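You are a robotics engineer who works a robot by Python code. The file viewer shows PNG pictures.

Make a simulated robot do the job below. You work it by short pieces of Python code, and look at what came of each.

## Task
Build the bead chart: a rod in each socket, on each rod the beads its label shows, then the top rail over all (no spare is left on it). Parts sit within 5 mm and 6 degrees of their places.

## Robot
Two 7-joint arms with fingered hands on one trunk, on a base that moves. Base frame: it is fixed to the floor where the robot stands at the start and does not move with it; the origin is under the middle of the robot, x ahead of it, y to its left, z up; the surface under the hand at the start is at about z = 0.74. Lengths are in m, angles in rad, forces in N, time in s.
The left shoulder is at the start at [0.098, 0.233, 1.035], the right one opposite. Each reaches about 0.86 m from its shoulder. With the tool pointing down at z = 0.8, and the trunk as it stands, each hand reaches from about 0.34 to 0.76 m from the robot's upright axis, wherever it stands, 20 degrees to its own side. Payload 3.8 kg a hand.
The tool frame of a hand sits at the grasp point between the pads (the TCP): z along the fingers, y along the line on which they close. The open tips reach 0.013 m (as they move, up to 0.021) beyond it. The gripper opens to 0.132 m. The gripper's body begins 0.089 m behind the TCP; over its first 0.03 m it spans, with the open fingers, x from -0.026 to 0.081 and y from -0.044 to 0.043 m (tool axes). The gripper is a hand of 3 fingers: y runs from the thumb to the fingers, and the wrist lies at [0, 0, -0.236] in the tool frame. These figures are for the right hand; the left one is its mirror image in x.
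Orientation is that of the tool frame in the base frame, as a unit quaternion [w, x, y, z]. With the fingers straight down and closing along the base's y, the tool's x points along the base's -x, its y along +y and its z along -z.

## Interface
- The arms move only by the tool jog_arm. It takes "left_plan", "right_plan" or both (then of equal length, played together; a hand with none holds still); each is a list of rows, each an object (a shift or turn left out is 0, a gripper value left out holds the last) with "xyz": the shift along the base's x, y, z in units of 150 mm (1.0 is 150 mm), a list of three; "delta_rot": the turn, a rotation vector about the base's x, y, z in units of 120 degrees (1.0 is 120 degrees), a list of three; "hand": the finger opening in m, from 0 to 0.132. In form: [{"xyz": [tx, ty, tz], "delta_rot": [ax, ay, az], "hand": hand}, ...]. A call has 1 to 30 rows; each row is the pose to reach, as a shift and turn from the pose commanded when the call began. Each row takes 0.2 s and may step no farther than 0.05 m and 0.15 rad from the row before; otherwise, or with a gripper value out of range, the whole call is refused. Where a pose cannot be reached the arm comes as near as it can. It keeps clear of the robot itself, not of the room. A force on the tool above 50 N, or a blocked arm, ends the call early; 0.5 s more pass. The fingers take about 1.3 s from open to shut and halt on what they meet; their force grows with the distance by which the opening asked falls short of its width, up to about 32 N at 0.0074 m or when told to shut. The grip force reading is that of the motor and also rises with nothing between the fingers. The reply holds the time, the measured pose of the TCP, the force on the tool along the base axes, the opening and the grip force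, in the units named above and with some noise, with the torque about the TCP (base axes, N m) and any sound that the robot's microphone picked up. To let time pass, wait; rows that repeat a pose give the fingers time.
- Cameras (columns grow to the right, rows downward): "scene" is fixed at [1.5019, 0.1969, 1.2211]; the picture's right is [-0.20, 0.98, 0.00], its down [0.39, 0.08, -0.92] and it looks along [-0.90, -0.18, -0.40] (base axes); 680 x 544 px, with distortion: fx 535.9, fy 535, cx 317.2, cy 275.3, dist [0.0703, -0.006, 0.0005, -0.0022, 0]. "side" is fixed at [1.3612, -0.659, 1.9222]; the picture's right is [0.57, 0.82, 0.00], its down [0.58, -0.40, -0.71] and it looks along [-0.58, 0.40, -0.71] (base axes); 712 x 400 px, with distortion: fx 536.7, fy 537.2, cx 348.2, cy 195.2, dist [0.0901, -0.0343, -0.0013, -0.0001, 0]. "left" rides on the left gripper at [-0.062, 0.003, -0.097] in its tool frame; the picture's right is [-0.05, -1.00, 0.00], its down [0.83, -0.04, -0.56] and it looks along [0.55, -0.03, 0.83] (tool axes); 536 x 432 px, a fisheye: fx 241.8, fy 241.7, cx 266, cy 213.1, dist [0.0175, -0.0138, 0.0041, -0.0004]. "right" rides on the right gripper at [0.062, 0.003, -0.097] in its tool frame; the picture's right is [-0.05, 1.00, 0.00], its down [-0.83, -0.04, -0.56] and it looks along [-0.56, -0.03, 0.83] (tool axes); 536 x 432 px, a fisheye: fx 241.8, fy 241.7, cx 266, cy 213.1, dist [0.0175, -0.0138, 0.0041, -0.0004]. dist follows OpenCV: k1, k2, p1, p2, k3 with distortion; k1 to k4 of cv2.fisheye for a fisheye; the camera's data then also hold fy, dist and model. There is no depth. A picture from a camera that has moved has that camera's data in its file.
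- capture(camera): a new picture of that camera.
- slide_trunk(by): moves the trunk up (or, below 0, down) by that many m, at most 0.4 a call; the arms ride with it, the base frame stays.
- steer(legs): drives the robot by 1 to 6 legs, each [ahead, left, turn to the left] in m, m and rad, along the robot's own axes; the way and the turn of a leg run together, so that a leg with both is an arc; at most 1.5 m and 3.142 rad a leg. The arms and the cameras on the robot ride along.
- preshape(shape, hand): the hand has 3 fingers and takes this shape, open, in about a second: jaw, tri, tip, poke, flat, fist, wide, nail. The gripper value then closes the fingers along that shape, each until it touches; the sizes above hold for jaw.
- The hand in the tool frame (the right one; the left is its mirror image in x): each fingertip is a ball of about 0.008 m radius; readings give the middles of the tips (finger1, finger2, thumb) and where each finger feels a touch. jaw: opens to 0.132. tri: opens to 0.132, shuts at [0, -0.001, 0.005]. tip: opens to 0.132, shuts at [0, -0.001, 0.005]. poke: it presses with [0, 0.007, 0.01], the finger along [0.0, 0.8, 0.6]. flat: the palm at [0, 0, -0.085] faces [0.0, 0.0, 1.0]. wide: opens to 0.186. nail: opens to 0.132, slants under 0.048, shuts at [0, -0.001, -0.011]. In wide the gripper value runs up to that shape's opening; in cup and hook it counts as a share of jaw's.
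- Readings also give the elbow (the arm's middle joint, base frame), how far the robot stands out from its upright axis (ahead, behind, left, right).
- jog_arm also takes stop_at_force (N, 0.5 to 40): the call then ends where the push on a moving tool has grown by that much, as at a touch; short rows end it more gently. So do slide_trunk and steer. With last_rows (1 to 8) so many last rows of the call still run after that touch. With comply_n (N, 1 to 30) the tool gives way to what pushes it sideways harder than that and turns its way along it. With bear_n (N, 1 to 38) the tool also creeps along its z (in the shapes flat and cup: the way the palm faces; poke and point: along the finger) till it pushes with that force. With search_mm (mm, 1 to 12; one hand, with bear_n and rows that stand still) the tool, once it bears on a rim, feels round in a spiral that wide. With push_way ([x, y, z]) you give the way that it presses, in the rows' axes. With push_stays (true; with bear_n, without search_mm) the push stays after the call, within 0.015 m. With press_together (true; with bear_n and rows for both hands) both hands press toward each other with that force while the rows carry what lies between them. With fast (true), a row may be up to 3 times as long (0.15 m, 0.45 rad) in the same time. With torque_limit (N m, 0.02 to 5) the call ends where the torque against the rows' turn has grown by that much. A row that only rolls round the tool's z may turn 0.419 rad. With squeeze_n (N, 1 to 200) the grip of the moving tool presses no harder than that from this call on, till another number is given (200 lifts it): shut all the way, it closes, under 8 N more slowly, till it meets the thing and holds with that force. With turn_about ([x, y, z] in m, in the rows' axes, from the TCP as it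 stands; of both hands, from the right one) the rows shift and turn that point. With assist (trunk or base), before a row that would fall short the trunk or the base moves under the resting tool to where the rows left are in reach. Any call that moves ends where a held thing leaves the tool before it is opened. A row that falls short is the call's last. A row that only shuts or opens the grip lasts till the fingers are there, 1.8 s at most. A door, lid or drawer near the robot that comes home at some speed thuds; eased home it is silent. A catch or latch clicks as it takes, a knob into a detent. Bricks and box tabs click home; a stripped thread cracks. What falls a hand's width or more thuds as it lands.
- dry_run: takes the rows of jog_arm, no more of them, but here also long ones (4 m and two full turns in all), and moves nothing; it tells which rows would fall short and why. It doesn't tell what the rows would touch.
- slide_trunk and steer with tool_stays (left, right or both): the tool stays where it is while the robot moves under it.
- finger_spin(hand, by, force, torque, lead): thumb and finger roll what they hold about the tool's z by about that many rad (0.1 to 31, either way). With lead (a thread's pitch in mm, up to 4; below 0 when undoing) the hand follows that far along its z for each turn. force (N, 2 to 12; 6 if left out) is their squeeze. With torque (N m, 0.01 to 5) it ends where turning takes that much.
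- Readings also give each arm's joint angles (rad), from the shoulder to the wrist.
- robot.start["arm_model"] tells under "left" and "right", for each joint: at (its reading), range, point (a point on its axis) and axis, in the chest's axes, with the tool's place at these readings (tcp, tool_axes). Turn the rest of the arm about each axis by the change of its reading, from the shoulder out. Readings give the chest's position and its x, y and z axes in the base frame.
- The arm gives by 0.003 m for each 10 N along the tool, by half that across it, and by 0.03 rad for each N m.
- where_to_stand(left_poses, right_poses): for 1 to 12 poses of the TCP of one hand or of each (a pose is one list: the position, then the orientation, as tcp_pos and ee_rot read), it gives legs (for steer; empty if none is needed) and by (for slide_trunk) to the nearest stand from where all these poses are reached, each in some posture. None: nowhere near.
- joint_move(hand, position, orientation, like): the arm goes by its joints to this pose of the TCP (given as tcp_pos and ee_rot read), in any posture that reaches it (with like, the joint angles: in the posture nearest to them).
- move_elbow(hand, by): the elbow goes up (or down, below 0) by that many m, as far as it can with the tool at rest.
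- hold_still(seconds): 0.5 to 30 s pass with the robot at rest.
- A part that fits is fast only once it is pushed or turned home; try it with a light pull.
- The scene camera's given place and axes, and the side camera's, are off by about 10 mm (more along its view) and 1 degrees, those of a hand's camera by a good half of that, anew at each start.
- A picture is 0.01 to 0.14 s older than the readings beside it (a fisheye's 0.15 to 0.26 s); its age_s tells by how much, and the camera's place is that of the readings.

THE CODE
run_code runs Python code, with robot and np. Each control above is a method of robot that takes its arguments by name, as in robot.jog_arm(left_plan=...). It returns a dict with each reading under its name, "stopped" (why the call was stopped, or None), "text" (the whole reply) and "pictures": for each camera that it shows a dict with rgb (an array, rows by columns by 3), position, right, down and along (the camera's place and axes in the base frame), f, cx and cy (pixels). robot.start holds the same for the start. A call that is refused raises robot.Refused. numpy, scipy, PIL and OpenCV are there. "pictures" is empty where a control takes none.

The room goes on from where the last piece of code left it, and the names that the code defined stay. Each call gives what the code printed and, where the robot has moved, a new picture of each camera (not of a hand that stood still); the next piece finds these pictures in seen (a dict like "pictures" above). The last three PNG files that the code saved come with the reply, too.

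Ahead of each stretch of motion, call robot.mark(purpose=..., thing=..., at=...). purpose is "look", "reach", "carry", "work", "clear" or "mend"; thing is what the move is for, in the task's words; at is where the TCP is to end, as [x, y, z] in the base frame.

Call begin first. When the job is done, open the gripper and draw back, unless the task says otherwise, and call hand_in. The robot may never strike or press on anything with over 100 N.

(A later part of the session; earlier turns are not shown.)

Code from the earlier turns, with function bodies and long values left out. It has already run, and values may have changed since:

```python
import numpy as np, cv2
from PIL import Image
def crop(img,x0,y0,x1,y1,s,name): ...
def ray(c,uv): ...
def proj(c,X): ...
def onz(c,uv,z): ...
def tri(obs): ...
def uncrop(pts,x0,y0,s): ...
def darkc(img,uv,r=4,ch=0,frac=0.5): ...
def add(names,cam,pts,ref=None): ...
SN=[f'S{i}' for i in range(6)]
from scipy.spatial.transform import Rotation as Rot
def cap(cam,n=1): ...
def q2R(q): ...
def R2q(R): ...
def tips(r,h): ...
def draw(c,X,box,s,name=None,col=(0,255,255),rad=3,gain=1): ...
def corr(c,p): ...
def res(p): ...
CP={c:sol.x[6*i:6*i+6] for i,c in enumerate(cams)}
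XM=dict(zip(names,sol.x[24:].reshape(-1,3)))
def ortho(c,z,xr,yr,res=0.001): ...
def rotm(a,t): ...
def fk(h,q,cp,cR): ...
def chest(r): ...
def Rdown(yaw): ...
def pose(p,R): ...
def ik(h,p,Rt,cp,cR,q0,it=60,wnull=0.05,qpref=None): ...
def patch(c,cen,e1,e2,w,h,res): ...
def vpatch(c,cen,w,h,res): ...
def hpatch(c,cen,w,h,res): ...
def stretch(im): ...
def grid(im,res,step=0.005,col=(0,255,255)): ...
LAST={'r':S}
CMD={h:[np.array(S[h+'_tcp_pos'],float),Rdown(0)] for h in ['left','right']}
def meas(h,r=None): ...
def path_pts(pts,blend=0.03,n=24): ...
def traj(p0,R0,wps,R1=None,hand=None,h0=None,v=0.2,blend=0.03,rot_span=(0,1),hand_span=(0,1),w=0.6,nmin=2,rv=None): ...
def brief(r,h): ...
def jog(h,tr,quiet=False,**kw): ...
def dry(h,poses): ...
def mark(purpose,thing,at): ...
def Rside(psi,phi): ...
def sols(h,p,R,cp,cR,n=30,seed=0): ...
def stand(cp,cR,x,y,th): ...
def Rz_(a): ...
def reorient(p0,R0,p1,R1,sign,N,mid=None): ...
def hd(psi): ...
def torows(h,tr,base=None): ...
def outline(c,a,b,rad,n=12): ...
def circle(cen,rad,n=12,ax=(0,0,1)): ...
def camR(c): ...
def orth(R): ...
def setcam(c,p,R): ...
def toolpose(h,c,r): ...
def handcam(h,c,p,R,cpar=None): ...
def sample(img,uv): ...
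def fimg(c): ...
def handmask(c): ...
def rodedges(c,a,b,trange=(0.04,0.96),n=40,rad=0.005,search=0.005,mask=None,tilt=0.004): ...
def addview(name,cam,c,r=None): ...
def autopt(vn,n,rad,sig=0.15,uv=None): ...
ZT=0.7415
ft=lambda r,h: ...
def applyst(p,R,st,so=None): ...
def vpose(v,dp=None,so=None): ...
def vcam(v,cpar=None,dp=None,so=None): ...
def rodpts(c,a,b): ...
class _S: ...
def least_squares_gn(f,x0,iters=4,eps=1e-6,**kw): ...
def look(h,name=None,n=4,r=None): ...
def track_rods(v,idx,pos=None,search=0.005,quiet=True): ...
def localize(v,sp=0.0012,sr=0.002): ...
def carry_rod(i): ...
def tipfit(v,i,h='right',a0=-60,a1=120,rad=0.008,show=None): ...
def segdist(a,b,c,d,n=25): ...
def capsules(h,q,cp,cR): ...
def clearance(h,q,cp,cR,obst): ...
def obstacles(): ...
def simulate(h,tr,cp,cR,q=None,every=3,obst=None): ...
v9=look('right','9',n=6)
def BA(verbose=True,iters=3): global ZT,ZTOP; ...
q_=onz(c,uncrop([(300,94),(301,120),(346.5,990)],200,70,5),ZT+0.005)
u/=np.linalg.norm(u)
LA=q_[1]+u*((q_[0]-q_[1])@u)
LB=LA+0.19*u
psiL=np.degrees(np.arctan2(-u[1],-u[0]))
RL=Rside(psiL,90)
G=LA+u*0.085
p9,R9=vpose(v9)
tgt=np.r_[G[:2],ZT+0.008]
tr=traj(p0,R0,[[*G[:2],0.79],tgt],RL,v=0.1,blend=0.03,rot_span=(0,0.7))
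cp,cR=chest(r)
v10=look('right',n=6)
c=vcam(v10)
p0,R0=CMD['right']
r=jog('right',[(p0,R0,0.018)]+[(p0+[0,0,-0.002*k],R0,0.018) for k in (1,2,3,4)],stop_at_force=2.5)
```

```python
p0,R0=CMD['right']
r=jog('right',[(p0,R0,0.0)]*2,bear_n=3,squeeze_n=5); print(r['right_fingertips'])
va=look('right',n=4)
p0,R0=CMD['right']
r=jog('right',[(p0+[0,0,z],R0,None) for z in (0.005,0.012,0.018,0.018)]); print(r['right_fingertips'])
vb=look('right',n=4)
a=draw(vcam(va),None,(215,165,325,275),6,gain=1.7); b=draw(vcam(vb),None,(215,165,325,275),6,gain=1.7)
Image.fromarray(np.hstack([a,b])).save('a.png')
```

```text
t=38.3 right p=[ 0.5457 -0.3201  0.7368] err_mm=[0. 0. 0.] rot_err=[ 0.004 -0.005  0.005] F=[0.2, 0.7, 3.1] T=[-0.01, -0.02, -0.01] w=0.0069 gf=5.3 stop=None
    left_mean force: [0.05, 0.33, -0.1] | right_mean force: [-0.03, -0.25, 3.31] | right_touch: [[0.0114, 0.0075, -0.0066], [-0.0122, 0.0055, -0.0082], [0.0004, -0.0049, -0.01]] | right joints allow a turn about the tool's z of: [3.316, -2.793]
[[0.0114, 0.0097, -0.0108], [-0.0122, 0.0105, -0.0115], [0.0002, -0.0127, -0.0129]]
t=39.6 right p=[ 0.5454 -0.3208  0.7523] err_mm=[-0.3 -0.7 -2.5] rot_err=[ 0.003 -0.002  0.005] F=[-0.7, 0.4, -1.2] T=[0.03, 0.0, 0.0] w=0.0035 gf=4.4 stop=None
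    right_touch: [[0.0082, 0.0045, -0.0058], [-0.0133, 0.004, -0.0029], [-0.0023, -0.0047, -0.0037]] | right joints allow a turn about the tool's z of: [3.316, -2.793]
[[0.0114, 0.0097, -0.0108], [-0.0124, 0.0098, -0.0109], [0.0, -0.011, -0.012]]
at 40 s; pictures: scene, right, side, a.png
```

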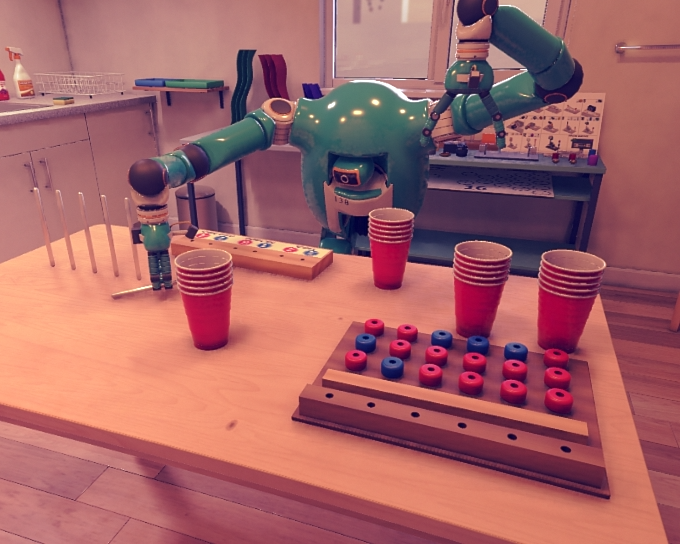

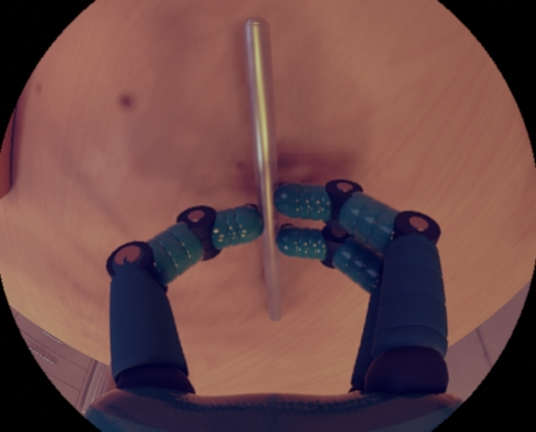

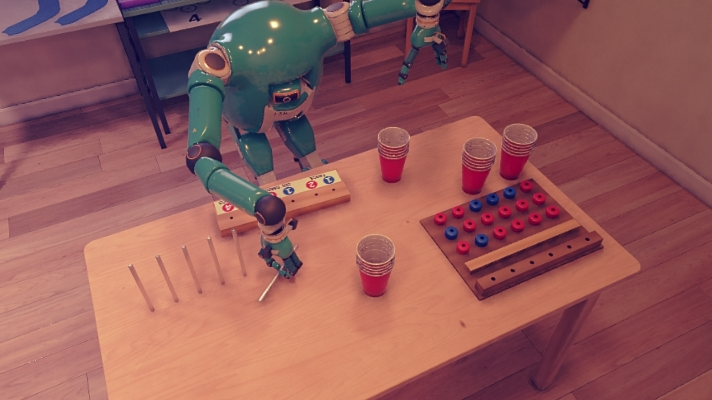

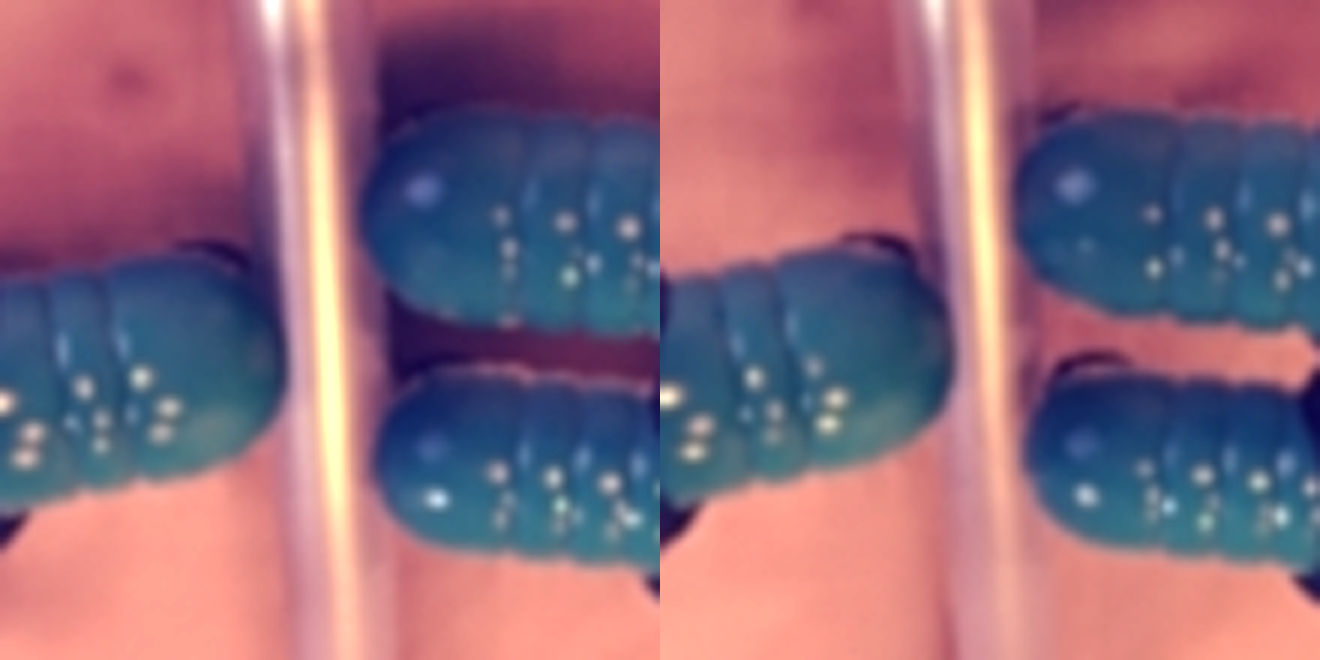

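```python
r=robot.hold_still(seconds=1.0); LAST['r']=r; brief(r,'right'); print(r['right_fingertips'])
vc=look('right',n=4)
ims=[draw(vcam(x),None,(220,5,320,345),3.2,gain=1.6) for x in (va,vb,vc)]
Image.fromarray(np.hstack(ims)).save('a.png')
sc=corr(cap('scene',6),CP['scene'])
draw(sc,np.array([LA,LB]),(100,255,200,315),12,'b.png',gain=1.1,col=(0,0,255))
```

```text
t=40.6 right p=[ 0.5454 -0.3207  0.752 ] err_mm=[-0.3 -0.6 -2.8] rot_err=[ 0.003 -0.002  0.005] F=[0.7, -0.5, 0.3] T=[-0.01, 0.03, 0.0] w=0.0035 gf=4.5 stop=None
    left_mean force: [-0.13, -0.05, -0.12] | right_mean force: [0.1, -0.05, -0.33] | right_touch: [[0.0077, 0.0042, -0.0052], [-0.0115, 0.0039, -0.0031], [-0.0023, -0.0058, -0.0043]]
[[0.0123, 0.0089, -0.0111], [-0.0124, 0.0098, -0.0109], [-0.0004, -0.0118, -0.0121]]
at 41 s; pictures: scene, side, a.png, b.png
```

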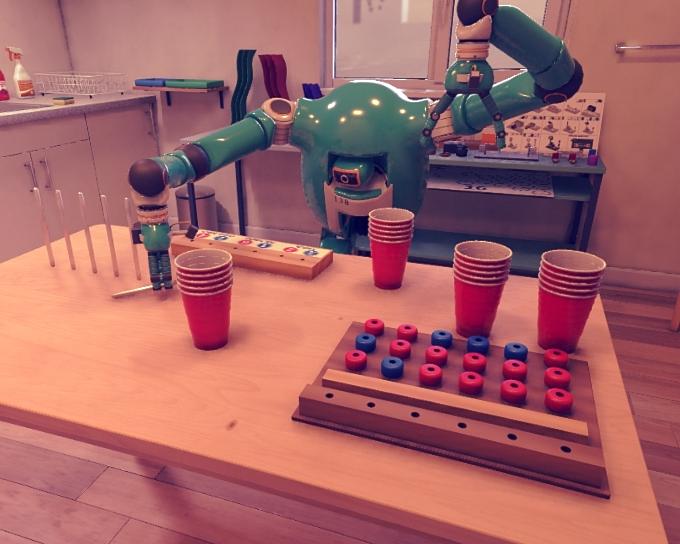

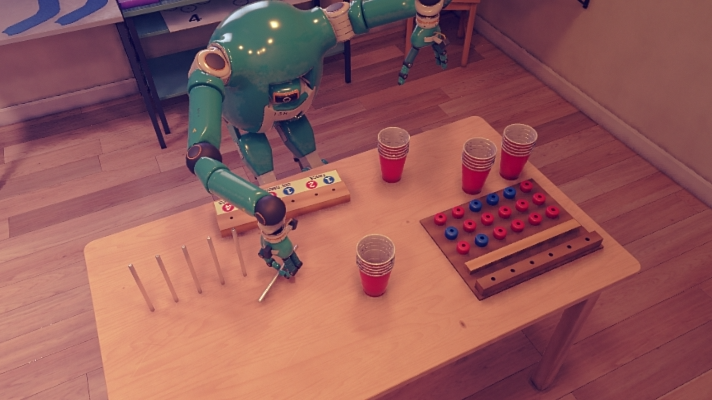

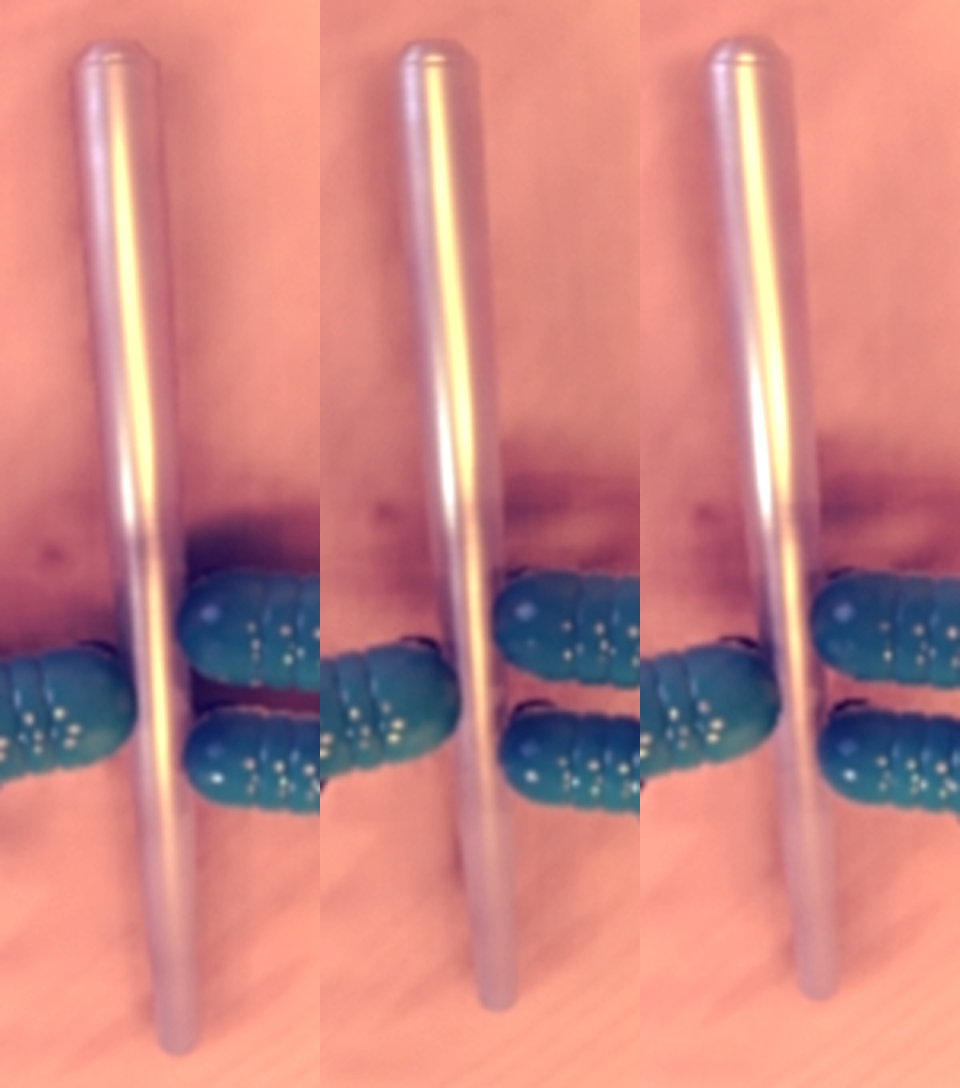

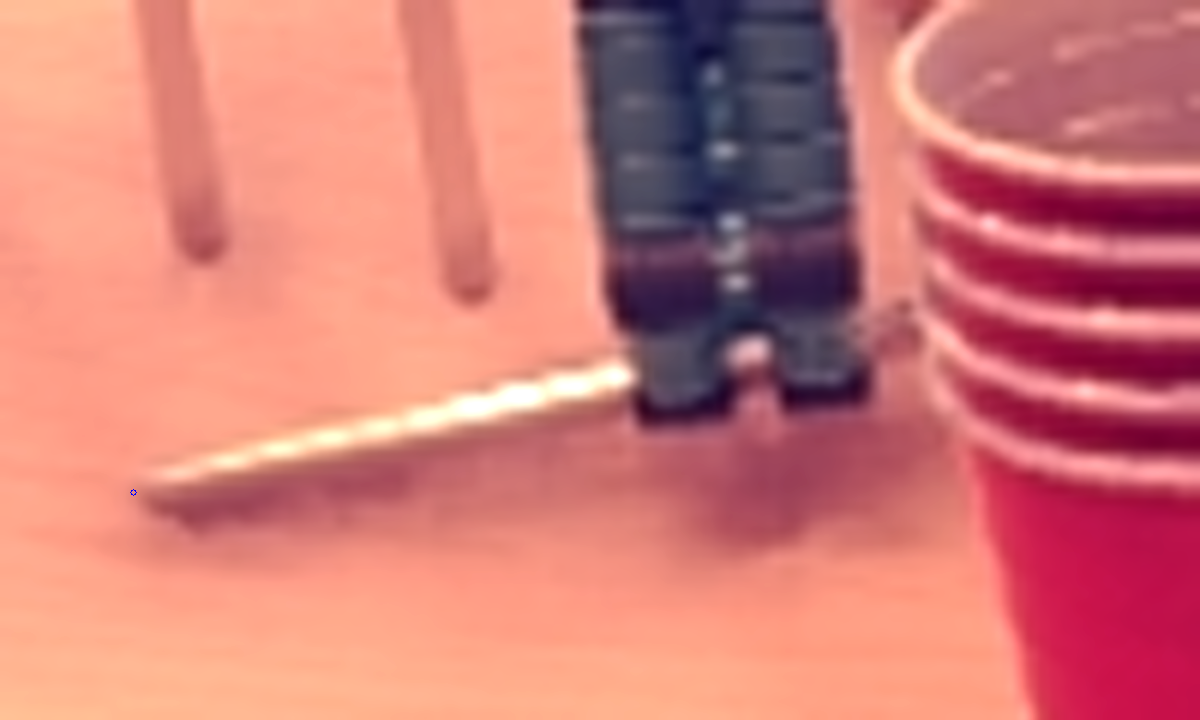

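```python
sd_=corr(cap('side',8),CP['side'])
draw(sd_,np.array([LA,LB]),(245,235,315,310),12,'a.png',gain=1.1,col=(0,0,255))
for vv in (v10,va,vb,vc):
    print(vv['p'])
    cc=vcam(vv)
    print(darkc(cc['rgb'],proj(cc,XM['kn1'])[0],9)-proj(cc,XM['kn1'])[0])
cc=handcam('right',vc['c'],np.zeros(3),np.eye(3))
ims=[]
for vv in (va,vc):
    cc=handcam('right',vv['c'],np.zeros(3),np.eye(3))
    ims.append(grid(stretch(patch(cc,[0.07,0,-0.008],[0,1,0],[1,0,0],0.03,0.05,0.00008)),0.00008,0.002))
Image.fromarray(np.hstack(ims)).save('b.png')
```

```text
[ 0.5456 -0.3193  0.744 ]
[ 1.1015 -1.3434]
[ 0.5456 -0.3206  0.7372]
[ 2.346  -0.1742]
[ 0.5447 -0.3203  0.7526]
[ 1.5186 -0.9528]
[ 0.5447 -0.3203  0.7524]
[ 1.5888 -0.9785]
at 41 s; pictures: a.png, b.png
```

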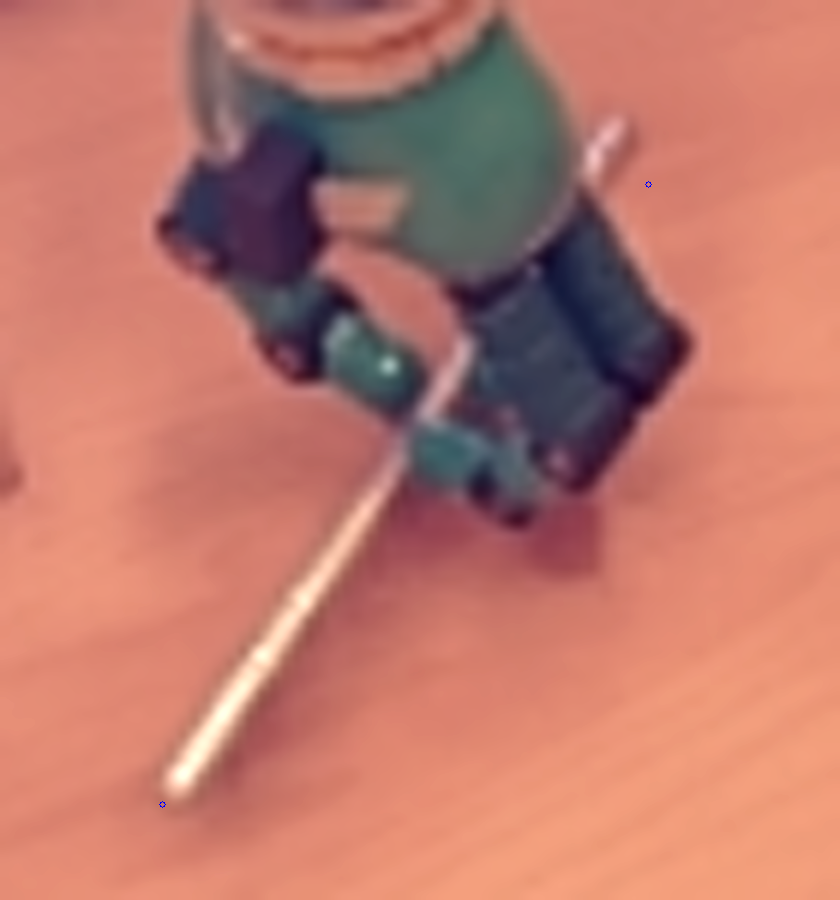

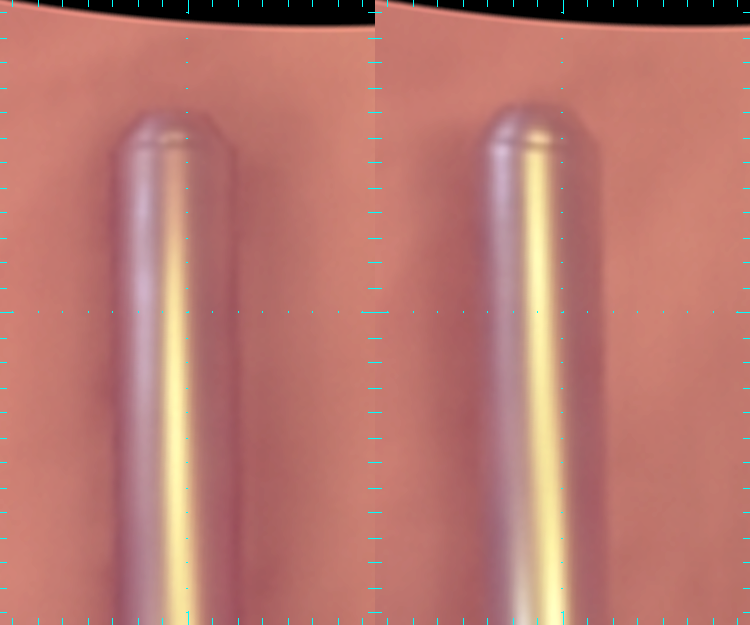

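```python
p0,R0=CMD['right']; pm=vc['p']
dz=0.7410-pm[2]
r=jog('right',[(p0+[0,0,dz*f],R0,None) for f in (0.5,1,1)]); print(r['right_fingertips'])
p0,R0=CMD['right']
r=jog('right',[(p0,R0,0.0)]+[(p0+[0,0,z],R0,0.0) for z in (0.004,0.011,0.018,0.022,0.022,0.022)],squeeze_n=10); print(r['right_fingertips'])
vd=look('right',n=4)
ims=[draw(vcam(x),None,(220,5,320,345),3.2,gain=1.6) for x in (va,vc,vd)]
Image.fromarray(np.hstack(ims)).save('a.png')
sc=corr(cap('scene',6),CP['scene'])
draw(sc,np.array([LA,LB]),(100,255,200,315),12,'b.png',gain=1.1,col=(0,0,255))
```

```text
t=41.2 right p=[ 0.5456 -0.3213  0.7428] err_mm=[-0.1 -1.2 -0.6] rot_err=[ 0.003 -0.002  0.005] F=[-0.3, 0.6, 1.2] T=[0.02, -0.02, 0.02] w=0.0036 gf=5.8 stop=None
    right_touch: [[0.0105, 0.0036, -0.0045], [-0.0116, 0.0049, -0.0025], [-0.0002, -0.0057, -0.0043]] | right joints allow a turn about the tool's z of: [3.316, -2.793]
[[0.0123, 0.0089, -0.0111], [-0.0116, 0.0092, -0.0114], [-0.0004, -0.0118, -0.0121]]
t=42.7 right p=[ 0.5456 -0.3223  0.7624] err_mm=[-0.1 -2.2 -3. ] rot_err=[ 0.003 -0.002  0.005] F=[-1.2, 0.1, 0.2] T=[-0.01, -0.01, 0.0] w=0.0028 gf=9.5 stop=None
    left_mean force: [0.49, 0.13, -0.23] | right_mean force: [0.3, 0.05, 0.0] | right_touch: [[0.0112, 0.0044, -0.0026], [-0.0113, 0.0041, -0.0029], [-0.0007, -0.0059, -0.0036]] | right joints allow a turn about the tool's z of: [3.316, -2.793]
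[[0.012, 0.0102, -0.0112], [-0.0121, 0.0099, -0.0106], [0.0004, -0.0105, -0.0116]]
at 43 s; pictures: scene, right, side, a.png, b.png
```

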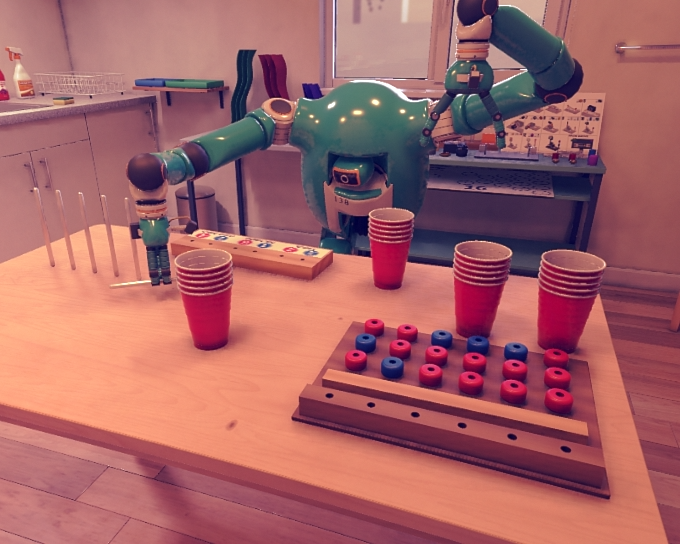

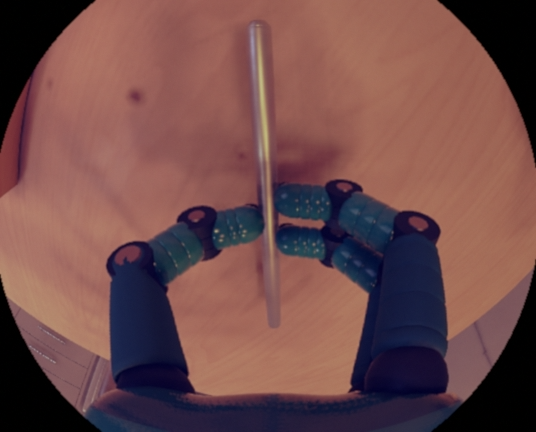

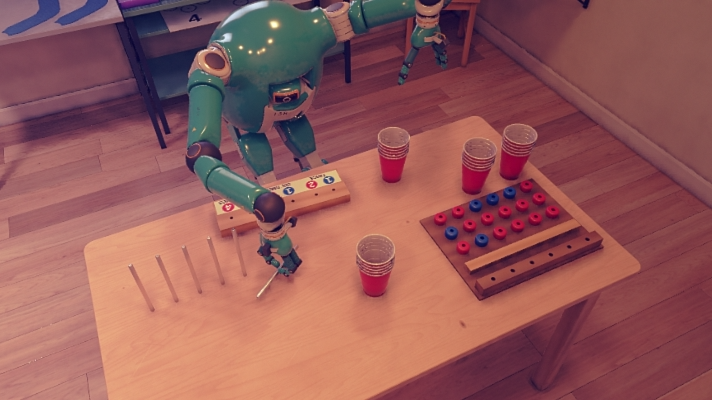

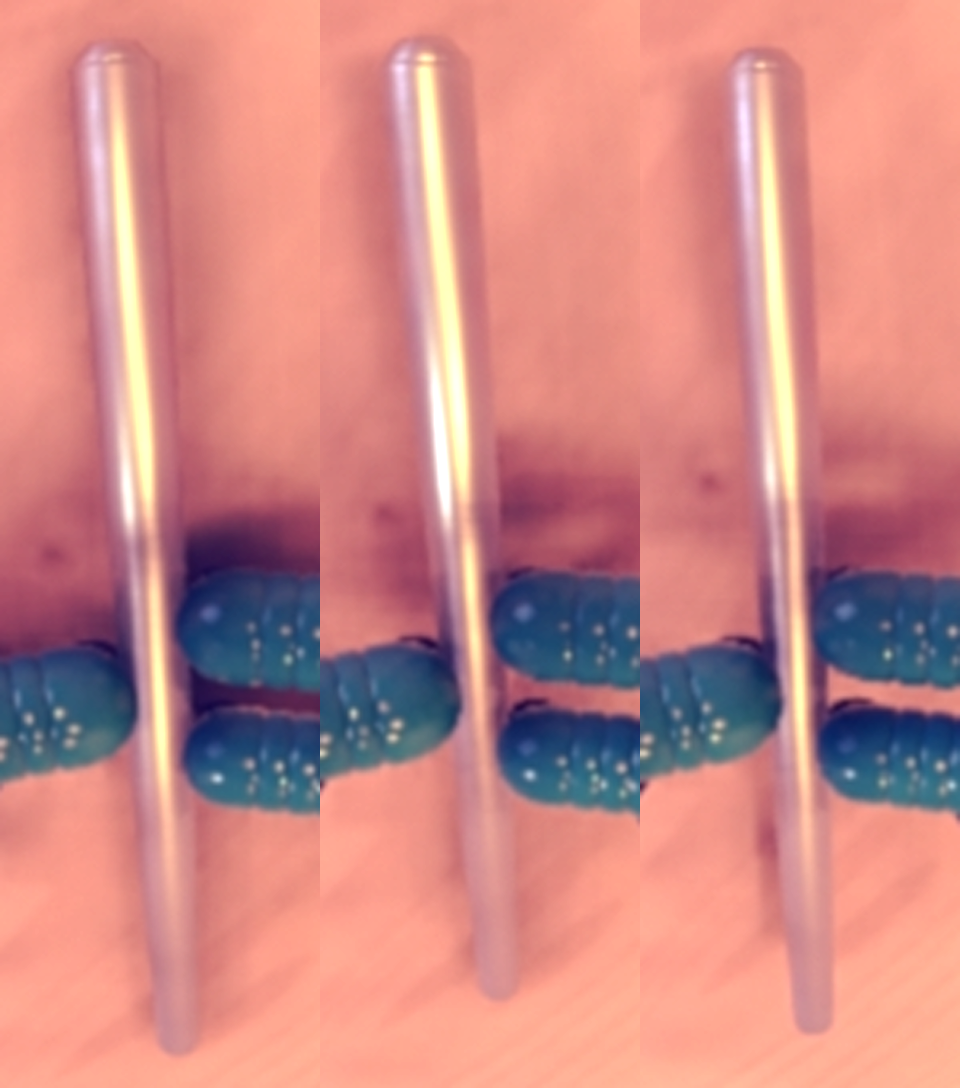

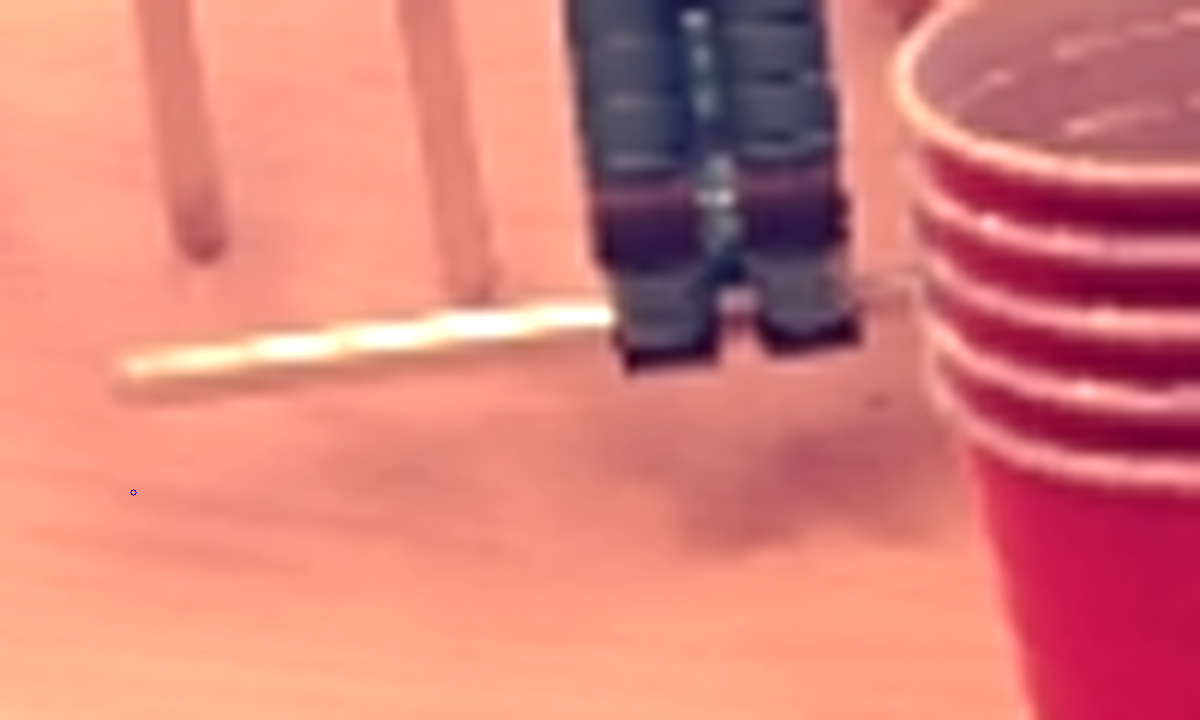

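```python
r=robot.hold_still(seconds=2.0); LAST['r']=r; brief(r,'right'); print(r['right_fingertips'])
ve=look('right',n=4)
def shift(a,b,box):
    x0,y0,x1,y1=box
    A=a['c']['rgb'].astype(np.float32).mean(2); B=b['c']['rgb'].astype(np.float32).mean(2)
    W=np.eye(2,3,dtype=np.float32); W[:,2]=[x0,y0]
    cc,W=cv2.findTransformECC(A[y0:y1,x0:x1],B,W,cv2.MOTION_TRANSLATION,(3,100,1e-6),None,1); return np.round(W[:,2]-[x0,y0],2),round(cc,3)
print('near end',shift(vd,ve,(243,12,277,45)),'far end',shift(vd,ve,(264,305,285,333)),'thumb',shift(vd,ve,(225,200,262,245)),'knot',shift(vd,ve,(120,80,150,110)))
ims=[draw(vcam(x),None,(220,5,320,345),3.2,gain=1.6) for x in (vd,ve)]
Image.fromarray(np.hstack(ims)).save('a.png')
```

```text
t=44.7 right p=[ 0.5455 -0.3221  0.7622] err_mm=[-0.2 -2.  -3.2] rot_err=[ 0.003 -0.002  0.005] F=[0.4, 0.0, -0.3] T=[0.01, -0.03, 0.01] w=0.0028 gf=9.5 stop=None
    left_mean force: [0.03, 0.09, -0.01] | right_mean force: [0.03, -0.02, -0.48] | right_touch: [[0.0114, 0.0043, -0.0028], [-0.0125, 0.0037, -0.0034], [-0.0006, -0.0062, -0.0029]]
[[0.012, 0.0102, -0.0112], [-0.0121, 0.0099, -0.0106], [0.0004, -0.0105, -0.0116]]
near end (array([-0.  ,  0.01]), 0.999) far end (array([-0.  ,  0.03]), 0.997) thumb (array([-0.01,  0.01]), 1.0) knot (array([-0.15,  0.31]), 0.999)
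at 45 s; pictures: scene, side, a.png
```

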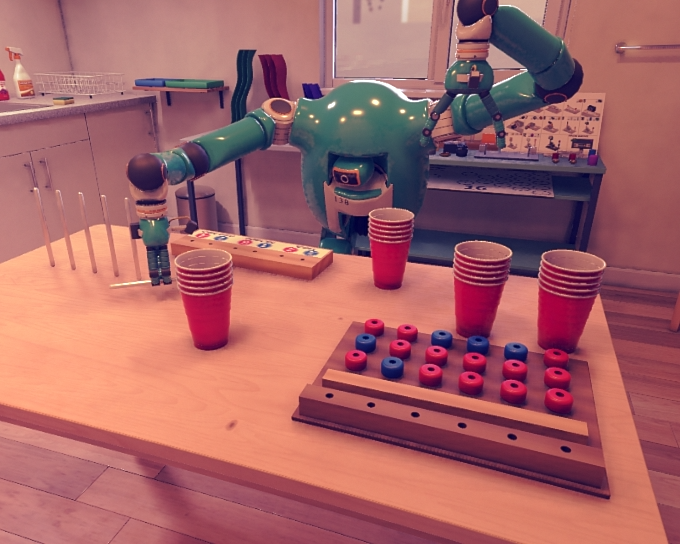

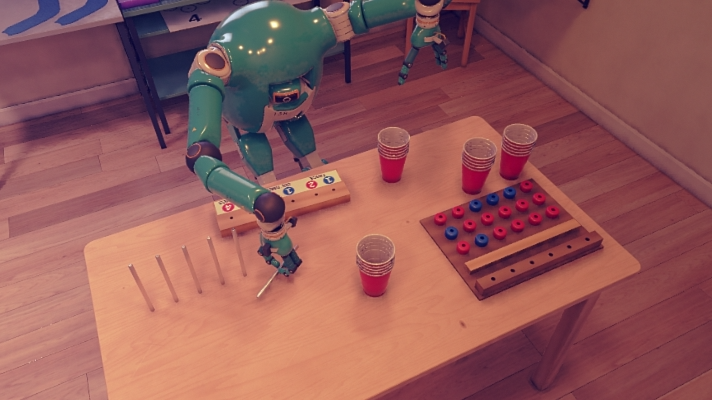

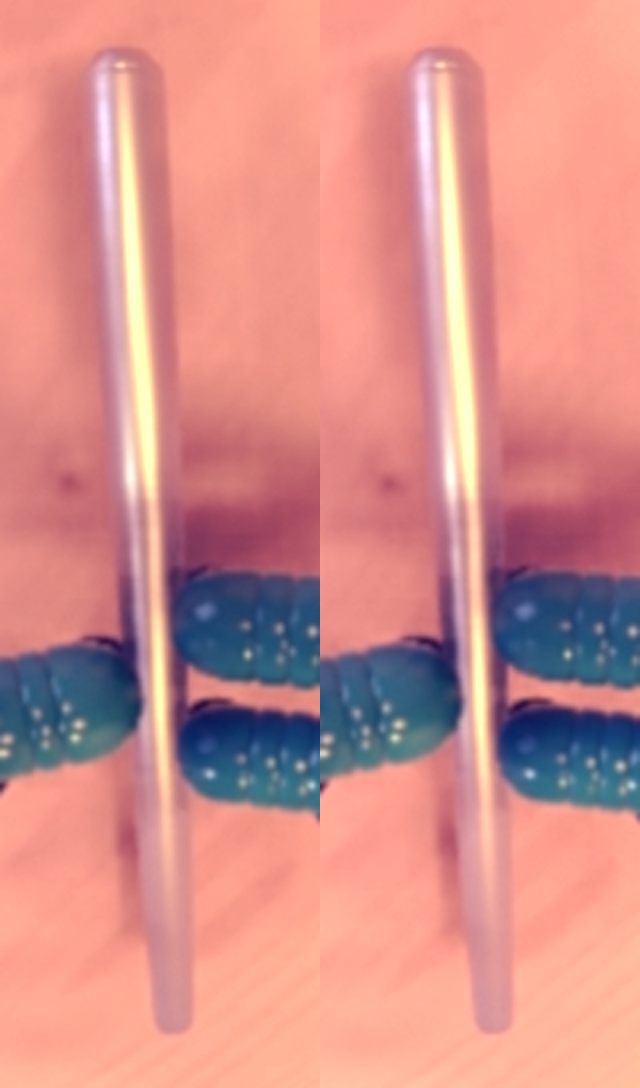

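```python
rowdir=(XM['S5']-XM['S0']); rowdir[2]=0; rowdir/=np.linalg.norm(rowdir); rowang=np.arctan2(rowdir[1],rowdir[0]); nrow=np.array([rowdir[1],-rowdir[0],0]); BC=(XM['S5']+XM['S0'])/2
def surfdist(X):
    """distance of points to table slab and chart base"""
    e=np.maximum((0.252+0.162*X[:,1]-X[:,0])*0.987,0); d1=np.hypot(e,np.maximum(X[:,2]-0.7404,0)+np.maximum(0.70-X[:,2],0))
    a=np.maximum(np.abs((X-BC)@rowdir)-0.195,0); b=(X-BC)@nrow; b=np.maximum(np.maximum(b-0.045,-0.08-b),0)
    return np.minimum(d1,np.sqrt(a*a+b*b+np.maximum(X[:,2]-0.7746,0)**2))
def clearance(h,q,cp,cR,obst,held=None):
    best={}; caps=capsules(h,q,cp,cR)
    if held is not None:
        x,R,_,_=fk(h,q,cp,cR); caps.append(('held',x+R@held[0],x+R@held[1],held[2]))
    for n,a,b,r_ in caps:
        best[n]=(round(float(surfdist(a+(b-a)*np.linspace(0,1,15)[:,None]).min()-r_),3),'table')
        for on,c_,d_,ro in obst:
            dd=segdist(a,b,c_,d_)-r_-ro
            if dd<best[n][0]: best[n]=(round(float(dd),3),on)
    return best
def simulate(h,tr,cp,cR,q=None,every=3,obst=None,held=None):
    q=np.array(LAST['r'][h+'_joint angles']) if q is None else q; obst=obst or obstacles()
    for k,(p,R,g) in enumerate(tr):
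        q,e,er,pts=ik(h,p,R,cp,cR,q)
        if k%every==every-1 or k==len(tr)-1:
            cl=clearance(h,q,cp,cR,obst,held); ms=sorted(cl,key=lambda n:cl[n][0])[:2]; print(k,np.round(q,2),round(e,3),round(er,2),'elbow',np.round(pts[3],2),[(m,cl[m]) for m in ms])
    return q
def traj_pp(p0,a0,wps,a1,span=(0,1),spanpsi=None,w=0.65,**kw):
    """path with heading and pitch (deg) blended along it"""
    spanpsi=spanpsi or span
    for N in range(3,60):
        tr=traj(p0,np.eye(3),wps,nmin=N,**kw); n=len(tr)
        t=np.linspace(0,n,n*20+1); vel=np.sin(np.minimum(1,np.minimum(t,n-t)/min(2.5,n/2))*np.pi/2); u=np.r_[0,np.cumsum((vel[1:]+vel[:-1])/2)]; u=(u/u[-1])[::20][1:]
        def fr(s): f=np.clip((u-s[0])/(s[1]-s[0]),0,1); return 0.6*f+0.4*f*f*(3-2*f)
        Rs=[Rside(a0[0]+(a1[0]-a0[0])*f1,a0[1]+(a1[1]-a0[1])*f2) for f1,f2 in zip(fr(spanpsi),fr(span))]
        st=[np.linalg.norm(Rot.from_matrix(b@a.T).as_rotvec()) for a,b in zip([Rside(*a0)]+Rs[:-1],Rs)]
        if max(st)<=w*0.2: return [(p,R,g) for (p,_,g),R in zip(tr,Rs)]
p0,R0=CMD['right']; cp,cR=chest(LAST['r']); PS5=50
tgt=XM['S5']+[0,0,0.105+0.018]+0.004*hd(PS5)
tr=traj_pp(p0,(psiL,90),[[0.535,-0.295,0.85],[0.46,-0.15,0.93],tgt+[0,0,0.012],tgt],(PS5,0),span=(0.17,0.95),spanpsi=(0.1,0.8),v=0.14,blend=[0.05,0.06,0.02])
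print(len(tr)); held=(np.array([0.085,0,-0.004]),np.array([-0.105,0,-0.004]),0.005)
q=simulate('right',tr,cp,cR,every=2,held=held)
print(robot.dry_run(right_plan=torows('right',tr+[(tgt-[0,0,0.05],tr[-1][1],None),(tgt-[0,0,0.05]-0.04*hd(PS5),tr[-1][1],None)]))['text'])
```

```text
26
1 [ 1.64  0.94 -0.62  0.96  1.13 -1.79 -0.2 ] 0.0 0.0 elbow [ 0.25 -0.36  0.97] [('knuckles', (0.036, 'rod4')), ('held', (0.041, 'table'))]
3 [ 1.68  0.95 -0.61  1.    1.15 -1.85 -0.13] 0.0 0.0 elbow [ 0.25 -0.36  0.98] [('knuckles', (0.047, 'rod4')), ('wrist', (0.056, 'rod4'))]
5 [ 1.7   0.95 -0.57  1.02  1.19 -1.92  0.01] 0.0 0.0 elbow [ 0.26 -0.36  0.99] [('held', (0.062, 'rod4')), ('knuckles', (0.064, 'rod4'))]
7 [ 1.69  0.96 -0.48  1.04  1.28 -1.96  0.18] 0.0 0.0 elbow [ 0.26 -0.36  0.99] [('held', (0.047, 'rod4')), ('brk', (0.068, 'rod4'))]
9 [ 1.61  0.97 -0.34  1.15  1.4  -1.95  0.42] 0.0 0.0 elbow [ 0.25 -0.38  0.97] [('held', (0.053, 'rod4')), ('brk', (0.072, 'rod4'))]
11 [ 1.47  0.98 -0.19  1.32  1.51 -1.86  0.67] 0.0 0.0 elbow [ 0.23 -0.39  0.94] [('brk', (0.081, 'rod4')), ('held', (0.086, 'rod4'))]
13 [ 1.3   0.97 -0.03  1.54  1.57 -1.71  0.91] 0.0 0.0 elbow [ 0.2  -0.41  0.91] [('upper', (0.084, 'table')), ('fore', (0.086, 'table'))]
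15 [ 1.12  0.92  0.11  1.79  1.54 -1.51  1.1 ] 0.0 0.0 elbow [ 0.17 -0.41  0.87] [('upper', (0.06, 'table')), ('fore', (0.062, 'table'))]
17 [ 0.95  0.82  0.19  2.02  1.42 -1.31  1.25] 0.0 0.0 elbow [ 0.13 -0.41  0.82] [('upper', (0.037, 'table')), ('fore', (0.039, 'table'))]
19 [ 0.82  0.68  0.19  2.2   1.23 -1.13  1.34] 0.0 0.0 elbow [ 0.1  -0.38  0.77] [('fore', (0.037, 'table')), ('upper', (0.04, 'table'))]
21 [ 0.72  0.55  0.15  2.27  1.16 -0.98  1.27] 0.0 0.0 elbow [ 0.06 -0.35  0.74] [('held', (0.033, 'table')), ('fore', (0.04, 'table'))]
23 [ 0.64  0.44  0.09  2.31  1.11 -0.86  1.18] 0.0 0.0 elbow [ 0.04 -0.32  0.72] [('held', (0.026, 'table')), ('fore', (0.042, 'table'))]
25 [ 0.61  0.41  0.05  2.31  1.09 -0.84  1.16] 0.0 0.0 elbow [ 0.02 -0.32  0.71] [('held', (0.013, 'table')), ('fore', (0.043, 'table'))]
every row is in reach
right fingertips at the last pose, as now bent (base frame): [[0.369, -0.091, 0.858], [0.369, -0.09, 0.834], [0.352, -0.078, 0.846]]
at 45 s; pictures: scene, side
```

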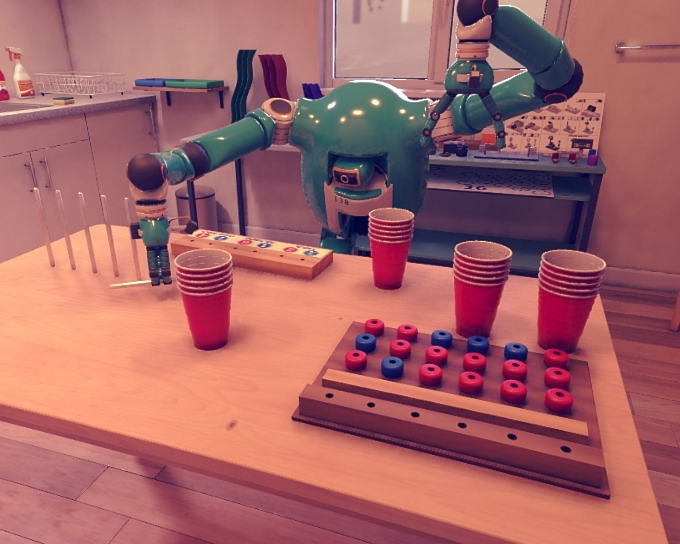

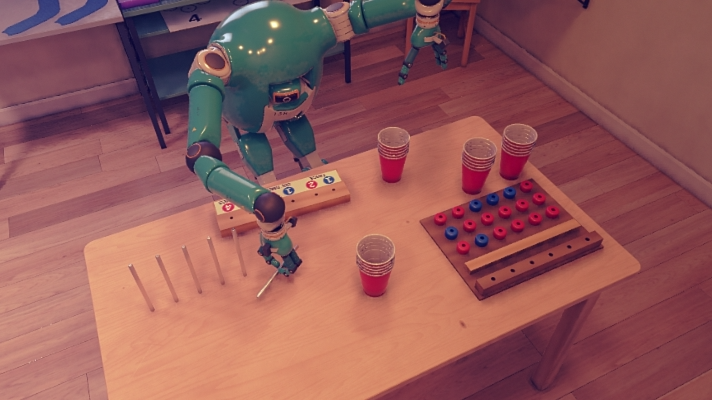

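```python
CMD['right']=[ve['p'].copy(),orth(ve['R'])]
p0,R0=CMD['right']
mark('carry','rod',tgt-[0,0,0.043])
tr=traj_pp(p0,(psiL,90),[[0.535,-0.295,0.85],[0.46,-0.15,0.93],tgt+[0,0,0.012],tgt],(PS5,0),span=(0.17,0.95),spanpsi=(0.1,0.8),v=0.14,blend=[0.05,0.06,0.02])
r=jog('right',tr+[tr[-1]]*2); print(r['right_fingertips'],r['right_joint angles'],r['right_elbow'])
vf=look('right',n=6); c=vcam(vf)
draw(c,np.vstack([circle(XM[n],0.005) for n in SN]),(170,0,400,420),3.2,'a.png',gain=1.5,rad=2,col=(0,0,255))
```

```text
t=50.5 right p=[ 0.3939 -0.0455  0.8995] err_mm=[-0.4 -0.   1.9] rot_err=[0.001 0.002 0.005] F=[-0.1, 0.2, -0.8] T=[-0.03, 0.01, 0.03] w=0.0027 gf=10.1 stop=None
    left_mean force: [-0.35, 0.27, 0.12] | right_mean force: [0.14, -0.11, -0.33] | right_touch: [[0.013, 0.0037, -0.0039], [-0.0159, 0.0043, -0.0036], [-0.004, -0.0059, -0.0044]] | right joints allow a turn about the tool's z of: [2.269, -6.283]
[[0.0128, 0.0091, -0.0112], [-0.0117, 0.0088, -0.0117], [0.0004, -0.0105, -0.0116]] [0.627, 0.756, -0.134, 2.316, 0.986, -0.524, 1.459] [0.0412, -0.4066, 0.769]
at 51 s; pictures: scene, right, side, a.png
```

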